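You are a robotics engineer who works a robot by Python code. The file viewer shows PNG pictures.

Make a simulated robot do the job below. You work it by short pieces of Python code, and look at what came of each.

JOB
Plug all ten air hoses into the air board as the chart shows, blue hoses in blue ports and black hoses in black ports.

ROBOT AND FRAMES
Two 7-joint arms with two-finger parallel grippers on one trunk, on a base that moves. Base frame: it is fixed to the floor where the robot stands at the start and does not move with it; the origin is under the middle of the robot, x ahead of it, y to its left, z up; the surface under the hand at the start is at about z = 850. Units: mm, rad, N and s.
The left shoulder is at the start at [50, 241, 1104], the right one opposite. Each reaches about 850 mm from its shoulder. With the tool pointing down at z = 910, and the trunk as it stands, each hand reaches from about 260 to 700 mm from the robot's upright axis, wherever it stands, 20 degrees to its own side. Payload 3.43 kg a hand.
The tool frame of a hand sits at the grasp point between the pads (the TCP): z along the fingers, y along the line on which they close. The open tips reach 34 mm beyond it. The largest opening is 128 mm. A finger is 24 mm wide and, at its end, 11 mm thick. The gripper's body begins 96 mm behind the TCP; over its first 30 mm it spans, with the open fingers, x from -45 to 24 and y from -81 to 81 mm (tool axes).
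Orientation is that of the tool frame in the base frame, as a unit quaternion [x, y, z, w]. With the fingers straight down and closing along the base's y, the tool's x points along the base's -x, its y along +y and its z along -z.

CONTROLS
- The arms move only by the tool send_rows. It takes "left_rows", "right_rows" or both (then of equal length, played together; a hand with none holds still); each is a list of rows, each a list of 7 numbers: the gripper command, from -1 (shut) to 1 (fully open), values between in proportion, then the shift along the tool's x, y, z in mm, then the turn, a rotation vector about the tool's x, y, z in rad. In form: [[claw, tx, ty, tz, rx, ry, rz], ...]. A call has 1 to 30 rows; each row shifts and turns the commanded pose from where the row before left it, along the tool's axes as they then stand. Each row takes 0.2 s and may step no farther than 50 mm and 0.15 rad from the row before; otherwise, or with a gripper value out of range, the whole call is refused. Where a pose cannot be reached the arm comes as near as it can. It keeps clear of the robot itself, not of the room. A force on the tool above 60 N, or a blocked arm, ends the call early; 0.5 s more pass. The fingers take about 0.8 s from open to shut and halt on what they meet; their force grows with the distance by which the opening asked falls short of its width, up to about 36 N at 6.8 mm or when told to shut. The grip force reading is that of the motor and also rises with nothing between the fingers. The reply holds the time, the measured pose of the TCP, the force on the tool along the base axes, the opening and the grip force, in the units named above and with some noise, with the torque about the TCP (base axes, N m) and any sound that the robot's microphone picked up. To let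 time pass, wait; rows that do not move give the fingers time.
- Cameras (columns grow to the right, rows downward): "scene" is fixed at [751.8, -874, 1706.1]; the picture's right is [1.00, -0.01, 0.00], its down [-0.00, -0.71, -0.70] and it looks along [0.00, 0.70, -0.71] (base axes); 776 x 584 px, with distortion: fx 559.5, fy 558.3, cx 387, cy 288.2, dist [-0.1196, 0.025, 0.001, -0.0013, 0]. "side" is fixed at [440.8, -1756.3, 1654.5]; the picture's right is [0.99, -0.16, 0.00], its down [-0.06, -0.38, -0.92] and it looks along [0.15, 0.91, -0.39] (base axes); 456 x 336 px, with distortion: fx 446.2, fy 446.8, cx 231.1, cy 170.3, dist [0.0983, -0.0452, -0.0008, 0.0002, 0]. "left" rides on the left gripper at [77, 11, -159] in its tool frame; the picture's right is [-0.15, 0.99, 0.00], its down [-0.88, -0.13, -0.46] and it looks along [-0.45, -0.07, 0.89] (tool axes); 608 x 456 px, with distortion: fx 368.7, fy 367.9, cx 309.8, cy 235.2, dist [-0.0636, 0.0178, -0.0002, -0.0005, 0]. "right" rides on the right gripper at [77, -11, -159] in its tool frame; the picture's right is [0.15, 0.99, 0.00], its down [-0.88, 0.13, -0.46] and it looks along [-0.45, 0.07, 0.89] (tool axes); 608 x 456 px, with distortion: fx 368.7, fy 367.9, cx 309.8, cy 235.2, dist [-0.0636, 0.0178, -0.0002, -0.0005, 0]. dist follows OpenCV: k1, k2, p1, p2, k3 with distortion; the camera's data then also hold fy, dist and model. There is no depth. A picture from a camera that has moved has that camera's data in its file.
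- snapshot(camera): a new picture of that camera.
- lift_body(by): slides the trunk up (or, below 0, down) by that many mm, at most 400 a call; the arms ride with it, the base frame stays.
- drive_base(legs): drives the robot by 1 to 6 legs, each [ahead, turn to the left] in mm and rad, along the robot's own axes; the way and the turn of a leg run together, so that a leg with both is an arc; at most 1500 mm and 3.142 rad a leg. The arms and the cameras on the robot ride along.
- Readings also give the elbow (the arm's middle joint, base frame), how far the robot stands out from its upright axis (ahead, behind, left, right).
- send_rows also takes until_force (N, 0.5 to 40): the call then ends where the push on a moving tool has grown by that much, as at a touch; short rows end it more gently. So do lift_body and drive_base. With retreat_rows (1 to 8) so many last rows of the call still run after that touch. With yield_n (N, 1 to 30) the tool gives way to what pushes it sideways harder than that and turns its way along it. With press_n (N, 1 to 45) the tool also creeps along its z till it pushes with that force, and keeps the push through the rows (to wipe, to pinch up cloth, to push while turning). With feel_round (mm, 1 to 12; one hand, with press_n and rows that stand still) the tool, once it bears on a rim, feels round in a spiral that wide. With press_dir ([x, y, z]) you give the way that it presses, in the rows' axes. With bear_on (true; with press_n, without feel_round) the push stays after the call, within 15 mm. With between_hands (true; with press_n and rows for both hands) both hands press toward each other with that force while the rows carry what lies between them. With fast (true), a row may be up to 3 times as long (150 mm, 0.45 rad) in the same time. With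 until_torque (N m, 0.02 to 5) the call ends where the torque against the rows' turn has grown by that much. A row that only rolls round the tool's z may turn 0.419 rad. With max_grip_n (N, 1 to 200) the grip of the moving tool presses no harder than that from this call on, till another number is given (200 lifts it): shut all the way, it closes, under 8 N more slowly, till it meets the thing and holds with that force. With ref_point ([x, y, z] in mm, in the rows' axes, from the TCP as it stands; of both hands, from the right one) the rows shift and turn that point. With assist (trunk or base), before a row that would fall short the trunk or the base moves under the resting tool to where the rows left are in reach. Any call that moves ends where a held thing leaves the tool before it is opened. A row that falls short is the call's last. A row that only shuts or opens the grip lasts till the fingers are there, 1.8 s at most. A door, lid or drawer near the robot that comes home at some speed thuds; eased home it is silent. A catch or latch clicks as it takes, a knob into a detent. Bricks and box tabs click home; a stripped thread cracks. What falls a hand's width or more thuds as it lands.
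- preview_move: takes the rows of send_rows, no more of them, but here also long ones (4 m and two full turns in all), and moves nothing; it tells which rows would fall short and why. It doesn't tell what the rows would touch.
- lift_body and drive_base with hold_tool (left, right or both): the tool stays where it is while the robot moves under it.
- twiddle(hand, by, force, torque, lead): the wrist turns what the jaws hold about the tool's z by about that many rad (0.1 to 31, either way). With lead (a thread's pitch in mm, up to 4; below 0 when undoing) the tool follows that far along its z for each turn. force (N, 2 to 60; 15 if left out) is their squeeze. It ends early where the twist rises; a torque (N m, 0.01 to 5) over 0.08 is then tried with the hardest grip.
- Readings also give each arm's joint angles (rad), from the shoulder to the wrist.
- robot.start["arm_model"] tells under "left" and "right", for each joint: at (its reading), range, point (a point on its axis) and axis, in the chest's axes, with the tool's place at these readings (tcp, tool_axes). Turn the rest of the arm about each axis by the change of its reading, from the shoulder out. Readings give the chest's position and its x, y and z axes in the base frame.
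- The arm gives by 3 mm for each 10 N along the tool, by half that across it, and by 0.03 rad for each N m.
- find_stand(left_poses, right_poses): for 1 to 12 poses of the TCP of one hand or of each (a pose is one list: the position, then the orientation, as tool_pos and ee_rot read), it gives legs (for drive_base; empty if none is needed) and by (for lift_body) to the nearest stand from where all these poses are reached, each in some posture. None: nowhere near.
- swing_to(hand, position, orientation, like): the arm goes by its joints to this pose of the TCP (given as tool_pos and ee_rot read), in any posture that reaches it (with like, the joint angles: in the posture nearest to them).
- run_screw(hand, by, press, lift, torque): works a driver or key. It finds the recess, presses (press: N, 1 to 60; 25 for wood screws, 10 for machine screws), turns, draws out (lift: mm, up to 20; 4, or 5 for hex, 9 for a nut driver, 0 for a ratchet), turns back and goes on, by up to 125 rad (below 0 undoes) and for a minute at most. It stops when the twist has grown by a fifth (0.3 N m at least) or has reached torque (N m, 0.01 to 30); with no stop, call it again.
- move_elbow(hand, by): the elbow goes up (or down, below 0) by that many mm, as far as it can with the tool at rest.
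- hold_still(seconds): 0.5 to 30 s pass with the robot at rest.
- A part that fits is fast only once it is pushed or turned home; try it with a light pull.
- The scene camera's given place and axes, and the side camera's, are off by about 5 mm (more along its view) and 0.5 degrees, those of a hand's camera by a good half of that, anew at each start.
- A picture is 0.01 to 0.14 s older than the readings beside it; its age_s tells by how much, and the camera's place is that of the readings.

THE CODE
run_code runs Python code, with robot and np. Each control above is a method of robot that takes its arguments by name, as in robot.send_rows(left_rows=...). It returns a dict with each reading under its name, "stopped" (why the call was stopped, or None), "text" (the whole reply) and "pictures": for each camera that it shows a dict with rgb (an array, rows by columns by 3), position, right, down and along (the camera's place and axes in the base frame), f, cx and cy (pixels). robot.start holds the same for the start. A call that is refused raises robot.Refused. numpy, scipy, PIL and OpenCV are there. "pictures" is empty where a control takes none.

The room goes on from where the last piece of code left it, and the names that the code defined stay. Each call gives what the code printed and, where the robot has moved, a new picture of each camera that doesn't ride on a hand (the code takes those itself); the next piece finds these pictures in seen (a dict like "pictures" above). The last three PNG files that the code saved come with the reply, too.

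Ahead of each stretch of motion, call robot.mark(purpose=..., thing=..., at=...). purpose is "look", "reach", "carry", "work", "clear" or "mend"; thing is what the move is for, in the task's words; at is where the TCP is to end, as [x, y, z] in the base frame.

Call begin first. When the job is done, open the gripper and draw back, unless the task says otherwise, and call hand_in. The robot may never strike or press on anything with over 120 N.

Request:
begin()

```text
The code runs in /workdir/runs/start0.
time: 0.0
left_tool_pos: [465.8, 203.5, 1211.2]
left_ee_rot: [0.0, 1.0, 0.0, 0.0]
left_force: [-0.6, 0.4, 0.3]
left_ft_torque: [0.03, 0.0, -0.06]
left_opening: 127.9
left_grip_force: 0.1
left_joint angles: [2.382, 0.468, -1.806, 1.115, -0.969, 2.011, -2.443]
left_elbow: [249.7, 363.5, 1305.3]
right_tool_pos: [419.3, -136.9, 1128.7]
right_ee_rot: [0.0, 1.0, 0.0, 0.0]
right_force: [1.5, -0.8, -0.1]
right_ft_torque: [0.02, 0.0, 0.0]
right_opening: 128.0
right_grip_force: 0.1
right_joint angles: [2.019, 0.517, -1.335, 1.553, -1.15, 2.011, -1.962]
right_elbow: [299.2, -376.6, 1228.6]
trunk travel left (down, up): [-275.0, 126.0]
robot x, y, heading: [0.8, -3.6, 0.001]
stands out: [513.0, 280.0, 433.0, 445.0]
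chest position: [-0.4, 0.0, 1104.2]
chest axes: [[1.0, 0.0, 0.0], [0.0, 1.0, 0.0], [0.0, 0.0, 1.0]]
at 0 s; pictures: scene, side
```

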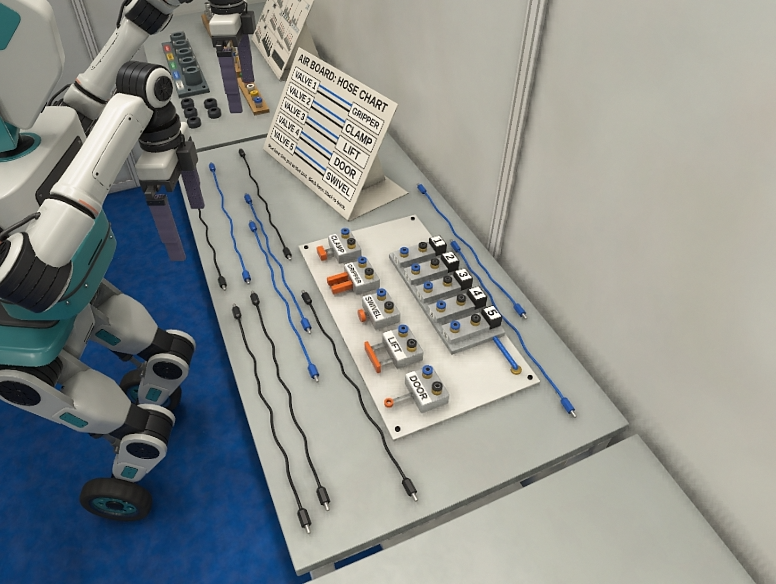

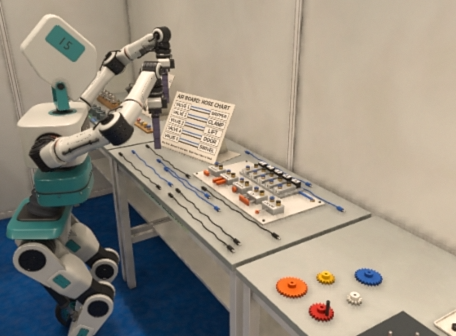

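```python
from PIL import Image
import cv2, json
print(robot.start.keys())
print(robot.start['arm_model'])
for k,v in robot.start['pictures'].items():
    print(k,{a:b for a,b in v.items() if a!='rgb'})
L=robot.snapshot(camera='left'); R=robot.snapshot(camera='right')
print(L['text'])
for n,P in (('left',L),('right',R)):
    p=P['pictures'][n]
    print({a:b for a,b in p.items() if a!='rgb'})
    Image.fromarray(p['rgb']).resize((1216,912),Image.LANCZOS).save(n+'0.png')
sc=robot.start['pictures']['scene']['rgb']
Image.fromarray(sc[30:560,180:640]).resize((460*3,530*3),Image.LANCZOS).save('sc0.png')
```

```text
dict_keys(['stopped', 'text', 'time', 'left_tool_pos', 'left_ee_rot', 'left_force', 'left_ft_torque', 'left_opening', 'left_grip_force', 'left_joint angles', 'left_elbow', 'right_tool_pos', 'right_ee_rot', 'right_force', 'right_ft_torque', 'right_opening', 'right_grip_force', 'right_joint angles', 'right_elbow', 'trunk travel left (down, up)', 'robot x, y, heading', 'stands out', 'chest position', 'chest axes', 'pictures', 'arm_model'])
{'left': {'at': [2.38203, 0.46792, -1.80711, 1.11527, -0.96918, 2.00992, -2.44416], 'range': [[-1.15192, 2.96706], [-0.40143, 2.56563], [-2.56563, 2.56563], [0.03491, 2.51327], [-2.86234, 2.86234], [-2.00713, 2.00713], [-3.00197, 3.00197]], 'point': [[50.0, 176.8, 0.0], [50.0, 241.2, 0.0], [107.2, 283.1, 60.2], [250.0, 363.6, 203.8], [323.5, 323.6, 254.8], [465.1, 205.1, 341.6], [465.1, 205.1, 286.6]], 'axis': [[0.0, -1.0, 0.0], [-0.7251, 0.0, 0.6886], [-0.6146, -0.4511, -0.6471], [0.6322, 0.2089, -0.7461], [-0.694, 0.5808, -0.4254], [0.6418, 0.7668, 0.0], [-0.0002, 0.0002, 1.0]], 'slides': [False, False, False, False, False, False, False], 'tcp': [465.1, 205.1, 105.6], 'tool_axes': [[-1.0, -0.0006, -0.0002], [-0.0006, 1.0, -0.0002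], [0.0002, -0.0002, -1.0]]}, 'right': {'at': [2.01917, 0.51679, -1.335, 1.55334, -1.15017, 2.00992, -1.96227], 'range': [[-1.15192, 2.96706], [-0.40143, 2.56563], [-2.56563, 2.56563], [0.03491, 2.51327], [-2.86234, 2.86234], [-2.00713, 2.00713], [-3.00197, 3.00197]], 'point': [[50.0, -176.7, 0.0], [50.0, -241.1, 0.0], [122.9, -287.1, 35.0], [299.5, -377.4, 125.2], [348.2, -307.3, 173.4], [418.7, -136.6, 260.2], [418.7, -136.6, 205.2]], 'axis': [[0.0, -1.0, 0.0], [0.4334, 0.0, -0.9012], [0.7835, -0.494, 0.3769], [-0.5255, -0.2031, 0.8262], [0.3453, 0.8366, 0.4253], [-0.9244, 0.3815, 0.0], [0.0, 0.0001, -1.0]], 'slides': [False, False, False, False, False, False, False], 'tcp': [418.7, -136.6, 24.2], 'tool_axes': [[-1.0, -0.0001, 0.0], [-0.0001, 1.0, 0.0001], [0.0, 0.0001, -1.0]]}}
scene {'position': array([ 751.8, -874. , 1706.1]), 'right': array([ 1.    , -0.0054,  0.    ]), 'down': array([-0.0039, -0.7141, -0.7   ]), 'along': array([ 0.0038,  0.7   , -0.7141]), 'f': 559.5, 'cx': 387.0, 'cy': 288.2, 'fy': 558.3, 'dist': array([-0.1196,  0.025 ,  0.001 , -0.0013,  0.    ]), 'model': 'radial', 'age_s': 0.064}
right {'position': array([ 340.5, -148.3, 1285.8]), 'right': array([-1.455e-01,  9.894e-01,  2.000e-04]), 'down': array([0.8808, 0.1295, 0.4554]), 'along': array([ 0.4506,  0.0664, -0.8902]), 'f': 368.7, 'cx': 309.8, 'cy': 235.2, 'fy': 367.9, 'dist': array([-0.0636,  0.0178, -0.0002, -0.0005,  0.    ]), 'model': 'radial', 'age_s': 0.047}
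left {'position': array([ 388.5,  214.5, 1368.3]), 'right': array([ 0.1461,  0.9893, -0.0011]), 'down': array([ 0.8804, -0.1295,  0.4562]), 'along': array([ 0.4512, -0.0675, -0.8898]), 'f': 368.7, 'cx': 309.8, 'cy': 235.2, 'fy': 367.9, 'dist': array([-0.0636,  0.0178, -0.0002, -0.0005,  0.    ]), 'model': 'radial', 'age_s': 0.042}
side {'position': array([  440.8, -1756.3,  1654.5]), 'right': array([ 0.9871, -0.1603,  0.    ]), 'down': array([-0.0624, -0.3844, -0.9211]), 'along': array([ 0.1476,  0.9092, -0.3894]), 'f': 446.2, 'cx': 231.1, 'cy': 170.3, 'fy': 446.8, 'dist': array([ 0.0983, -0.0452, -0.0008,  0.0002,  0.    ]), 'model': 'radial', 'age_s': 0.101}
taken
{'position': array([ 388.5,  214.5, 1368.3]), 'right': array([ 0.1461,  0.9893, -0.0011]), 'down': array([ 0.8804, -0.1295,  0.4562]), 'along': array([ 0.4512, -0.0675, -0.8898]), 'f': 368.7, 'cx': 309.8, 'cy': 235.2, 'fy': 367.9, 'dist': array([-0.0636,  0.0178, -0.0002, -0.0005,  0.    ]), 'model': 'radial', 'age_s': 0.042}
{'position': array([ 340.5, -148.3, 1285.8]), 'right': array([-1.455e-01,  9.894e-01,  2.000e-04]), 'down': array([0.8808, 0.1295, 0.4554]), 'along': array([ 0.4506,  0.0664, -0.8902]), 'f': 368.7, 'cx': 309.8, 'cy': 235.2, 'fy': 367.9, 'dist': array([-0.0636,  0.0178, -0.0002, -0.0005,  0.    ]), 'model': 'radial', 'age_s': 0.047}
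at 0 s; pictures: left0.png, right0.png, sc0.png
```

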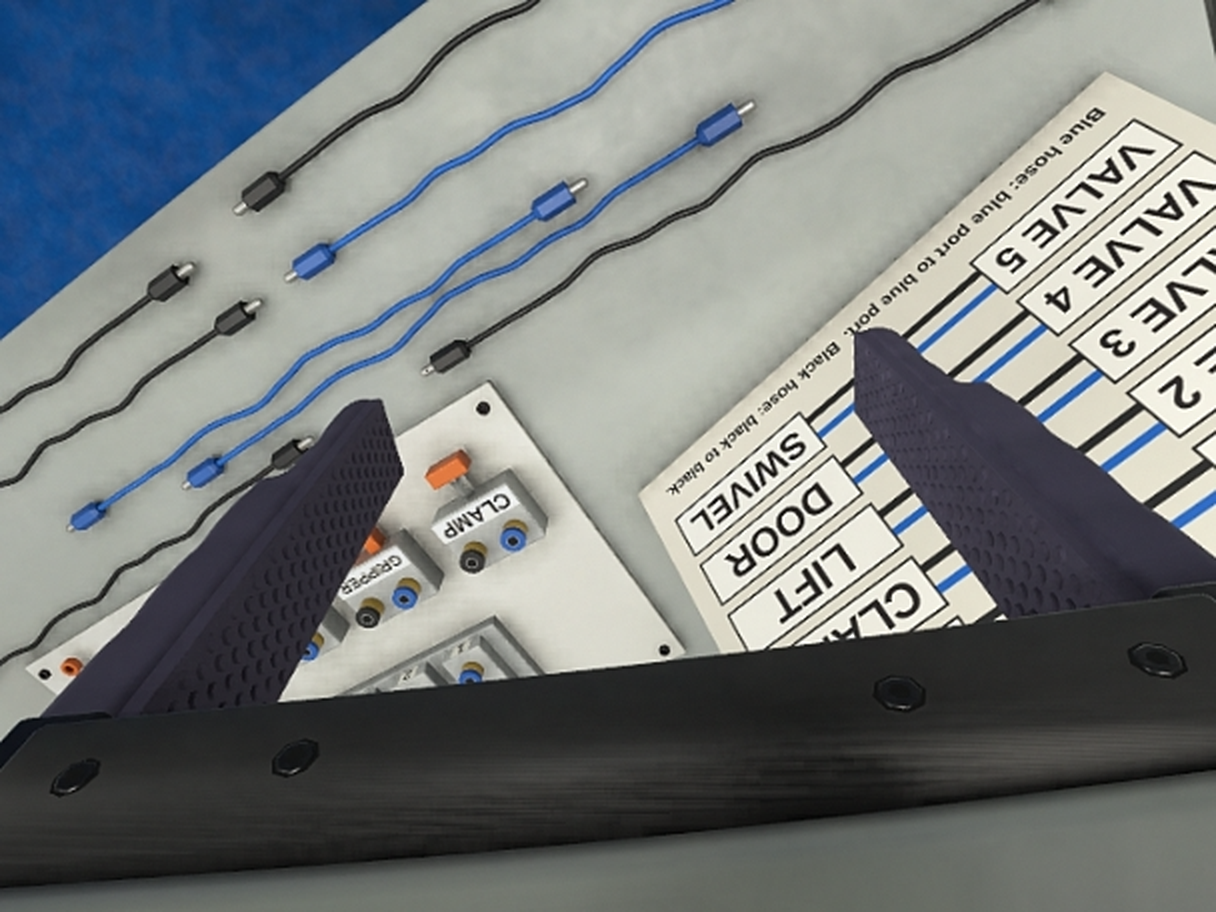

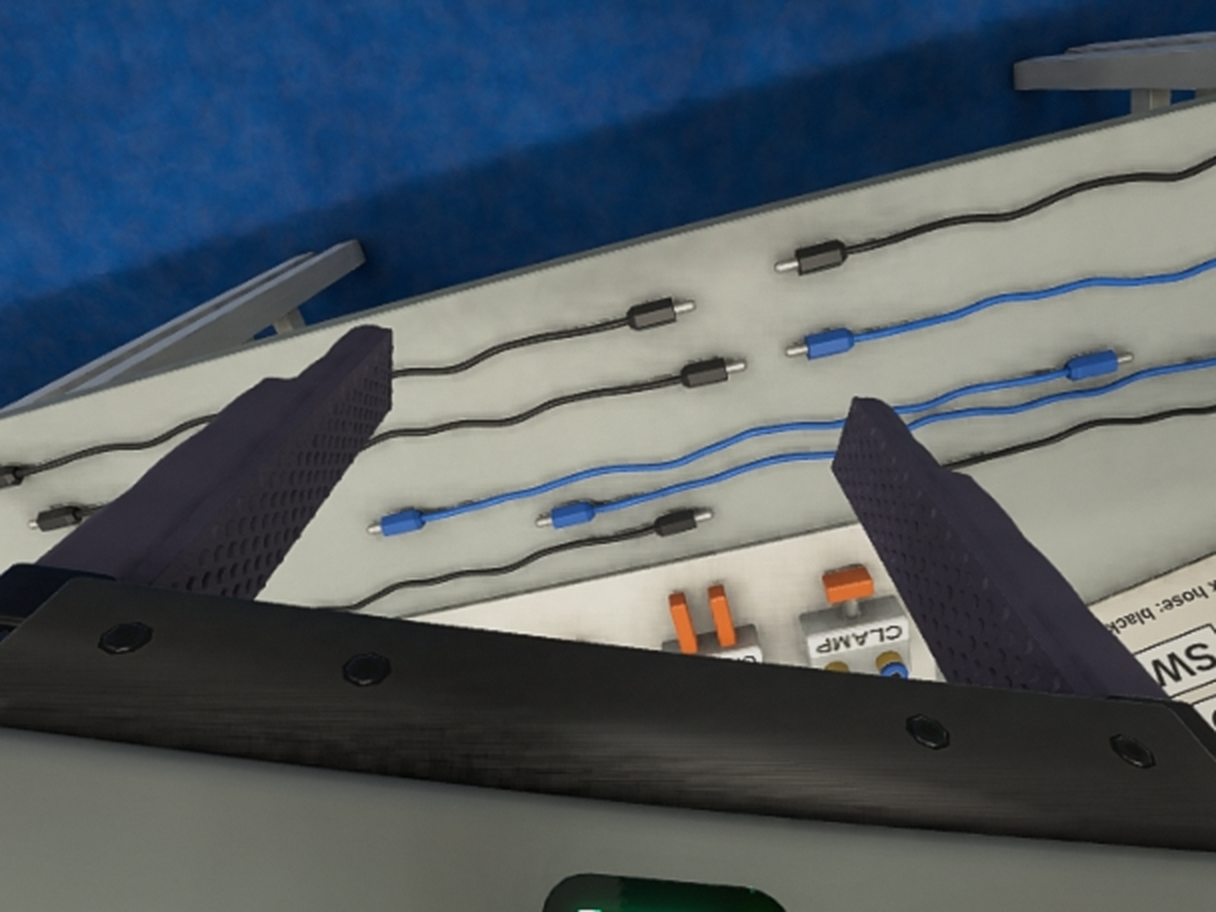

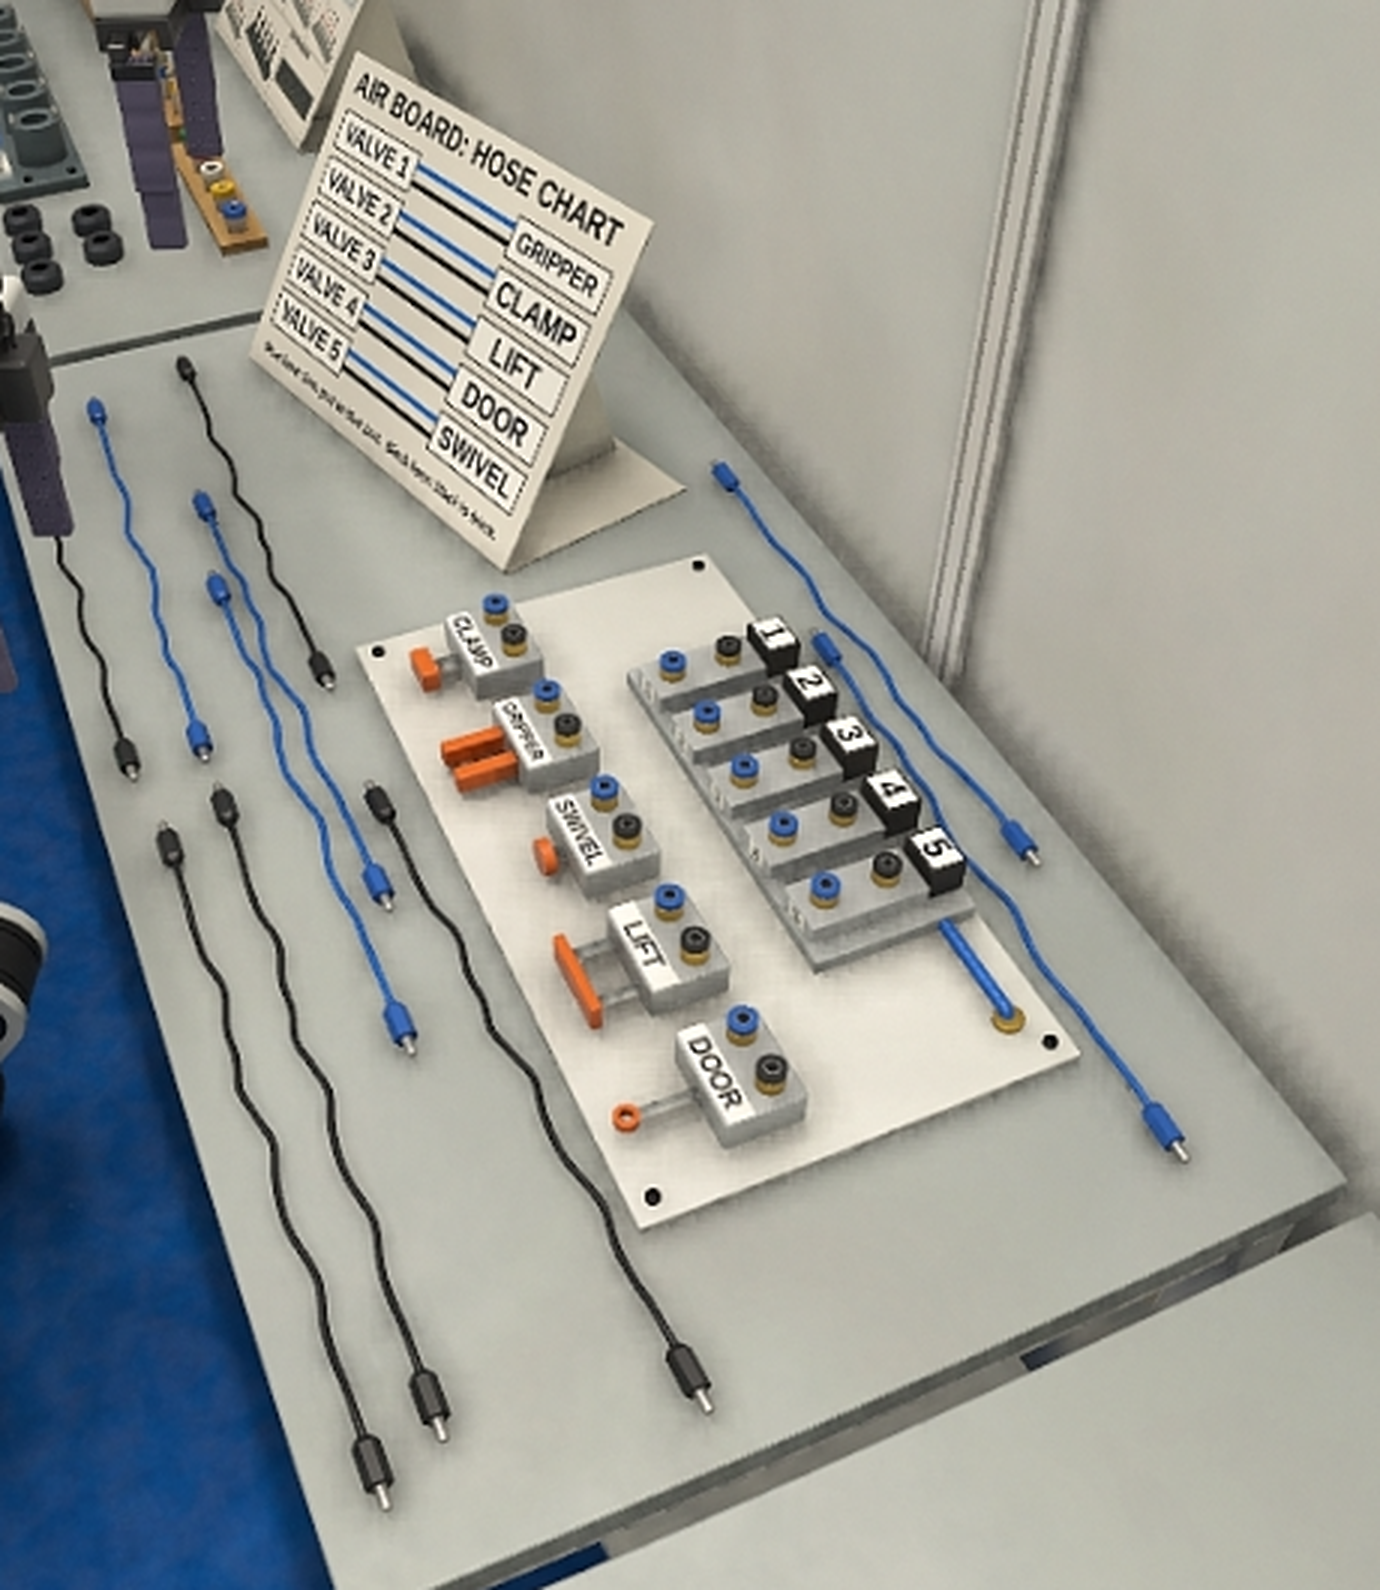

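```python
from scipy.spatial.transform import Rotation as Rot
from scipy.optimize import least_squares
np.set_printoptions(precision=1,suppress=True,linewidth=160)
def Kof(p): return np.array([[p['f'],0,p['cx']],[0,p['fy'],p['cy']],[0,0,1.]])
def Rof(p):
    M=np.array([p['right'],p['down'],p['along']]).T
    u,s,vt=np.linalg.svd(M); return u@vt
def ray(p,uv):
    xy=cv2.undistortPointsIter(np.array([[uv]],float),Kof(p),np.array(p['dist'],float),None,None,(3,50,1e-9))[0,0]
    d=Rof(p)@np.array([xy[0],xy[1],1.]); return np.array(p['position'],float),d/np.linalg.norm(d)
def proj(p,X):
    X=np.atleast_2d(np.array(X,float)); c=(X-p['position'])@Rof(p)
    x=c[:,0]/c[:,2]; y=c[:,1]/c[:,2]; r2=x*x+y*y; k1,k2,p1,p2,k3=p['dist']
    rad=1+k1*r2+k2*r2*r2
    xd=x*rad+2*p1*x*y+p2*(r2+2*x*x); yd=y*rad+p1*(r2+2*y*y)+2*p2*x*y
    return np.squeeze(np.stack([p['f']*xd+p['cx'],p['fy']*yd+p['cy']],1))
def onz(p,uv,z):
    o,d=ray(p,uv); return o+d*(z-o[2])/d[2]
def tri(obs):
    A=np.zeros((3,3));b=np.zeros(3)
    rs=[ray(p,uv) for p,uv in obs]
    for o,d in rs:
        M=np.eye(3)-np.outer(d,d);A+=M;b+=M@o
    X=np.linalg.solve(A,b)
    return X,[round(float(np.linalg.norm(np.cross(X-o,d))),1) for o,d in rs]
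S0=robot.start['pictures']['scene']; D0=robot.start['pictures']['side']; L0=L['pictures']['left']; R0=R['pictures']['right']
s3=lambda x,y:((x+.5)/3-.5+180,(y+.5)/3-.5+30)
h2=lambda x,y:((x+.5)/2-.5,(y+.5)/2-.5)
pts={'K1b':(s3(125,753),h2(264,191),h2(821,257)),
'B1b':(s3(199,738),h2(314,261),h2(829,343)),
'K2a':(s3(170,847),h2(168,282),h2(652,313)),
'K3a':(s3(224,805),h2(236,317),h2(704,372)),
'B2a':(s3(218,589),h2(555,200),h2(1092,365)),
'B2b':(s3(399,1021),h2(88,516),h2(403,522)),
'B3b':(s3(378,882),h2(205,471),h2(573,514)),
'K4a':(s3(379,802),h2(289,455),h2(676,522)),
'clampB':(s3(495,603),h2(513,539),h2(893,673))}
for k,(a,b,c) in pts.items():
    print(k,tri([(S0,a),(L0,b),(R0,c)]),tri([(L0,b),(R0,c)]))
for k,a,b in [('clampK',s3(514,633),h2(471,561)),('gripB',s3(546,689),h2(404,598)),('gripK',s3(567,723),h2(367,617)),('v1B',s3(672,661),h2(469,680)),('scr1',s3(378,652),h2(483,408)),('scr2',s3(698,565),h2(664,650)),('scr3',s3(653,1197),h2(45,674)),('corner',s3(356,647),h2(488,381))]:
    print(k,tri([(S0,a),(L0,b)]))
```

```text
K1b (array([402.9, -24.8, 865.6]), [3.1, 3.2, 0.1]) (array([404.6, -24.4, 863.4]), [1.4, 1.4])
B1b (array([452.3,  -6.7, 863.2]), [2.3, 2.9, 0.9]) (array([453.5,  -6.2, 862.7]), [1.8, 1.8])
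K2a (array([ 450.1, -113.7,  863.2]), [1.7, 2.3, 0.7]) (array([ 451.1, -113.6,  862.3]), [1.4, 1.4])
K3a (array([481.3, -75.5, 863.5]), [1.8, 2.6, 1.2]) (array([483.1, -76.1, 859.9]), [1.4, 1.4])
B2a (array([439.2, 161.5, 863.5]), [3.2, 2.9, 1.9]) (array([441.5, 162.9, 858.6]), [0.6, 0.6])
B2b (array([ 618.1, -258. ,  862.9]), [1.1, 4.4, 4.0]) (array([ 616.9, -256.1,  865.7]), [4.1, 4.1])
B3b (array([ 594.2, -144.4,  862.6]), [0.9, 3.3, 3.0]) (array([ 593.7, -143.7,  864.2]), [3.1, 3.1])
K4a (array([589.3, -73.6, 864.3]), [1.5, 3.9, 2.6]) (array([591.7, -74.2, 860.9]), [3.0, 3.0])
clampB (array([664.2,  91.4, 904.7]), [1.9, 3.8, 3.3]) (array([668.5,  91.8, 899.4]), [2.7, 2.7])
clampK (array([679.6,  56.8, 907.2]), [1.8, 1.8])
gripB (array([705.1,  -3.4, 907.4]), [2.5, 2.5])
gripK (array([720. , -38.1, 906.9]), [1.9, 1.9])
v1B (array([794.4,  26.4, 907.2]), [2.5, 2.5])
scr1 (array([574.3,  83.5, 866.2]), [2.6, 2.6])
scr2 (array([820.3, 187.7, 867. ]), [2.5, 2.5])
scr3 (array([ 773.7, -384.4,  866.7]), [1.9, 1.9])
corner (array([555.8,  91.5, 863.9]), [1.9, 1.9])
at 0 s; pictures: none, as the robot has not moved
```

```python
def avg(cam,n=6):
    ps=[robot.snapshot(camera=cam)['pictures'][cam] for i in range(n)]
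    p=dict(ps[0]); p['rgb']=np.mean([q['rgb'].astype(float) for q in ps],0).round().astype(np.uint8); 
    for k in ('position','right','down','along'): p[k]=np.mean([q[k] for q in ps],0)
    return p
S0=avg('scene',8); L0=avg('left',4); R0=avg('right',4); D0=avg('side',6)
def ortho(p,z,xr,yr,s=1.0,grid=50,name=None):
    # picture: up = +x, left = +y
    xs=np.arange(xr[1],xr[0],-1/s); ys=np.arange(yr[1],yr[0],-1/s)
    X,Y=np.meshgrid(xs,ys,indexing='ij')
    uv=proj(p,np.stack([X.ravel(),Y.ravel(),np.full(X.size,z)],1)).astype(np.float32)
    im=cv2.remap(p['rgb'],uv[:,0].reshape(X.shape),uv[:,1].reshape(X.shape),cv2.INTER_CUBIC)
    if grid:
        ov=im.copy()
        for x in range(int(np.ceil(xr[0]/grid)*grid),int(xr[1]),grid):
            r=int((xr[1]-x)*s); cv2.line(ov,(0,r),(im.shape[1],r),(255,0,0),1); cv2.putText(im,str(x),(2,r-2),0,0.45,(255,0,0),1);cv2.putText(ov,str(x),(2,r-2),0,0.45,(255,0,0),1)
        for y in range(int(np.ceil(yr[0]/grid)*grid),int(yr[1]),grid):
            c=int((yr[1]-y)*s); cv2.line(ov,(c,0),(c,im.shape[0]),(255,0,0),1); cv2.putText(im,str(y),(c+2,12),0,0.45,(255,0,0),1); cv2.putText(ov,str(y),(c+2,12),0,0.45,(255,0,0),1)
        im=cv2.addWeighted(im,0.7,ov,0.3,0)
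    if name: Image.fromarray(im).save(name)
    return im
ortho(S0,863,(150,1200),(-750,700),1.1,100,'top.png');
def crop(p,box,k,name):
    x0,y0,x1,y1=box
    Image.fromarray(p['rgb'][y0:y1,x0:x1]).resize(((x1-x0)*k,(y1-y0)*k),Image.BICUBIC).save(name)
crop(S0,(310,215,520,420),6,'board.png')
crop(R0,(290,100,450,220),8,'plug.png')
```

```text
at 0 s; pictures: top.png, board.png, plug.png
```

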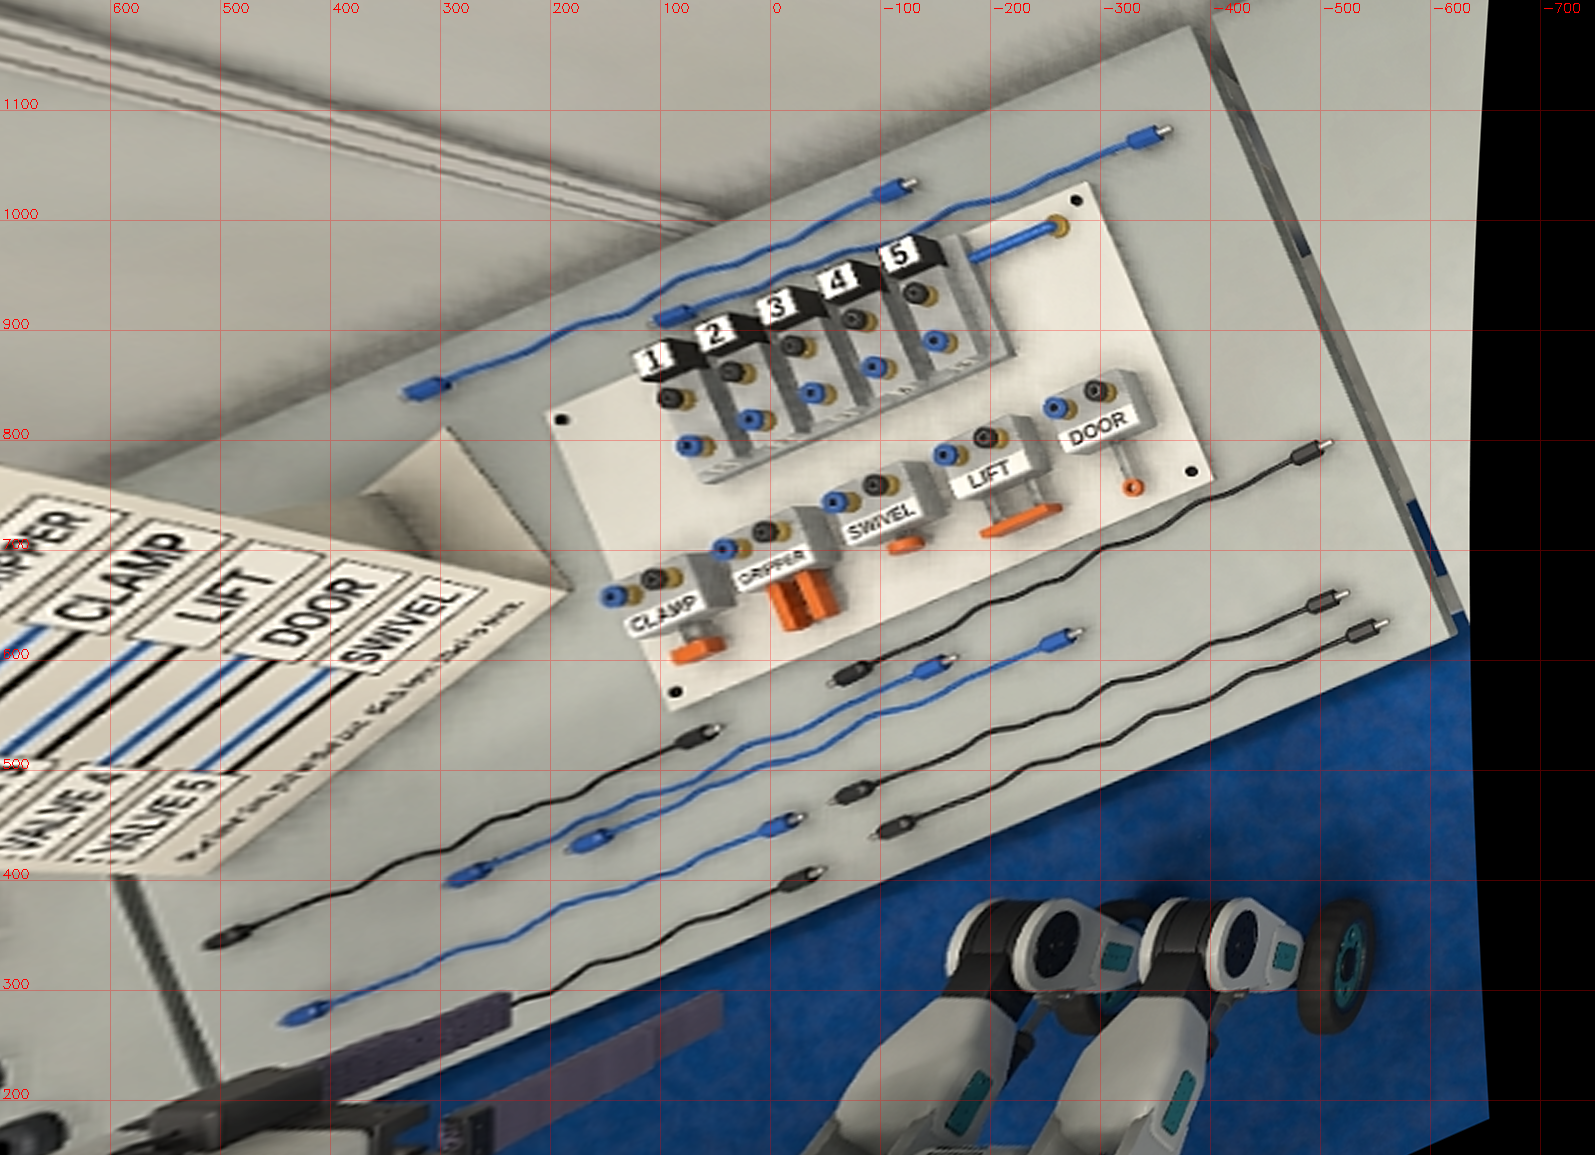

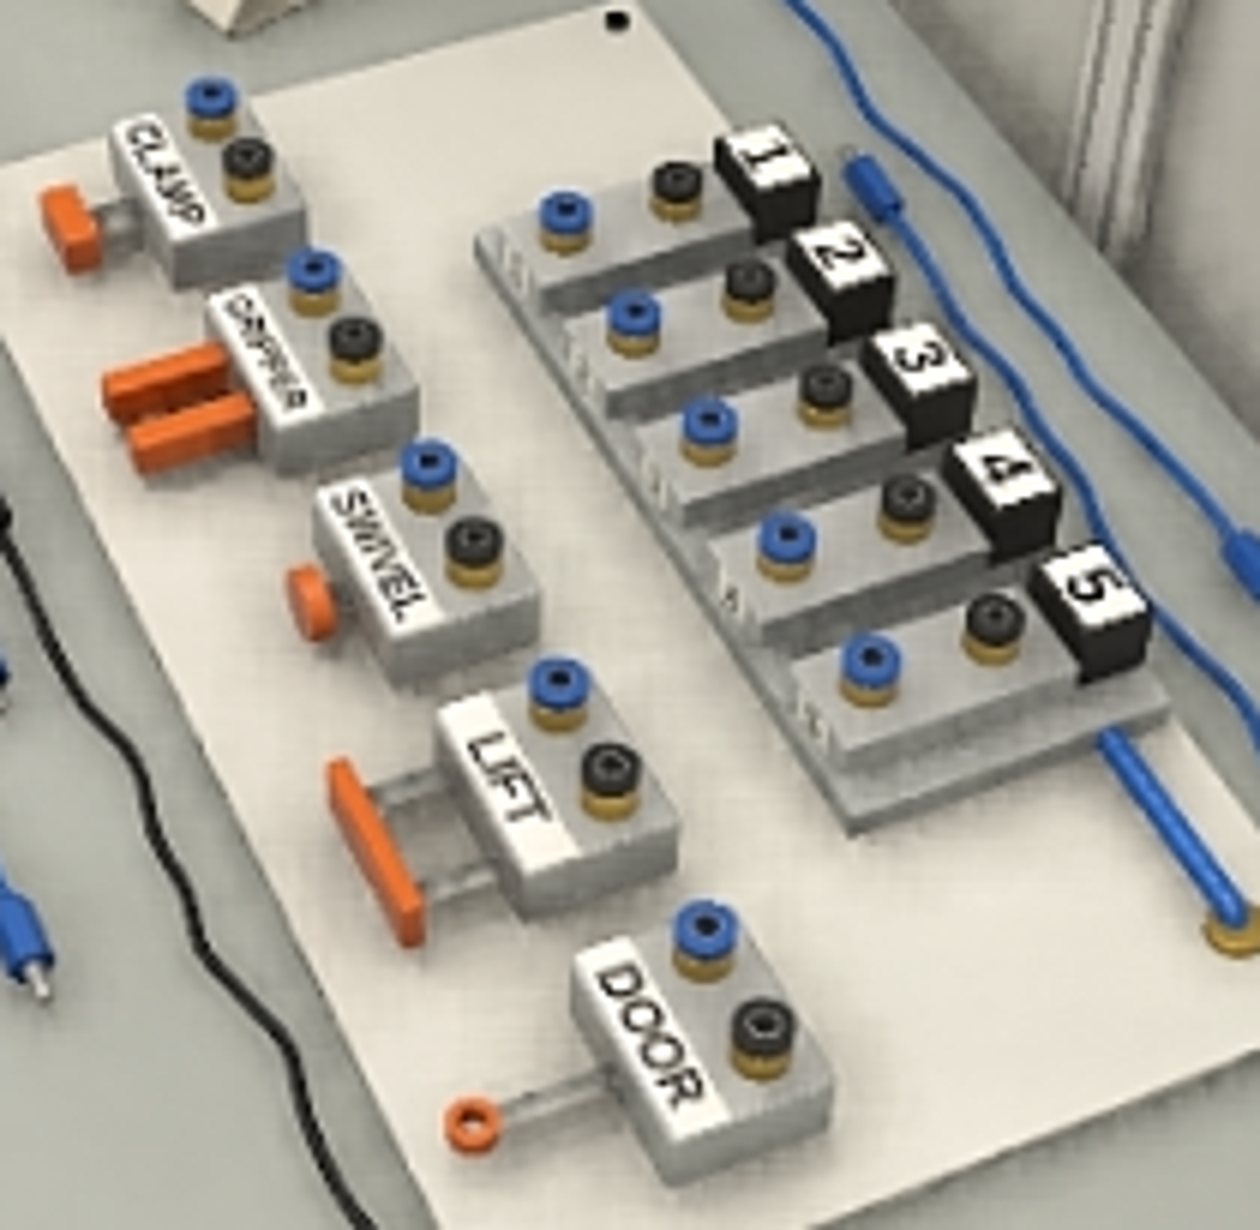

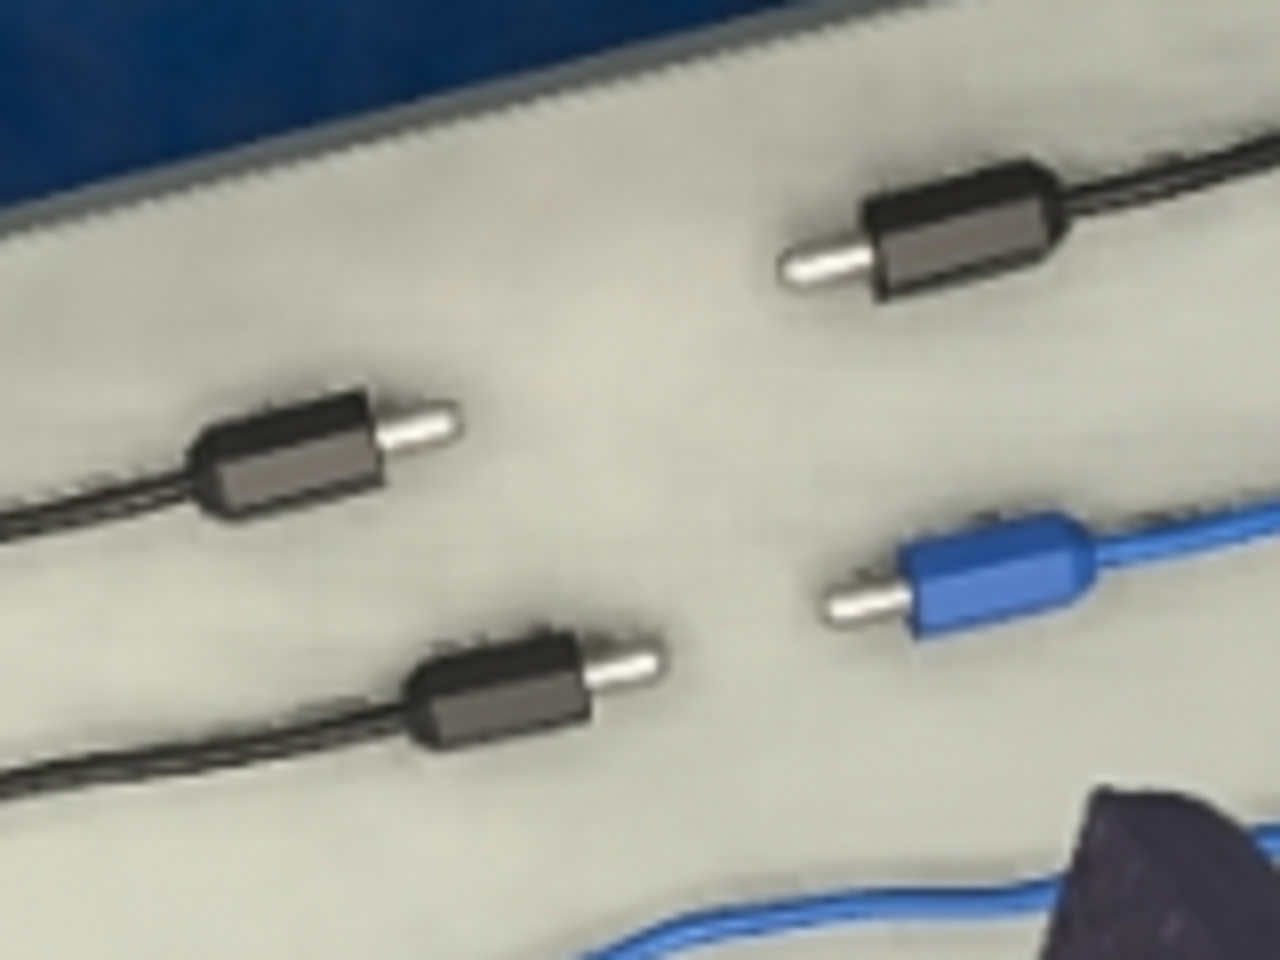

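```python
crop(D0,(0,0,400,336),4,'side.png')
crop(S0,(0,0,280,540),3,'scl.png')
crop(S0,(380,120,700,500),4,'scr.png')
```

```text
at 0 s; pictures: side.png, scl.png, scr.png
```

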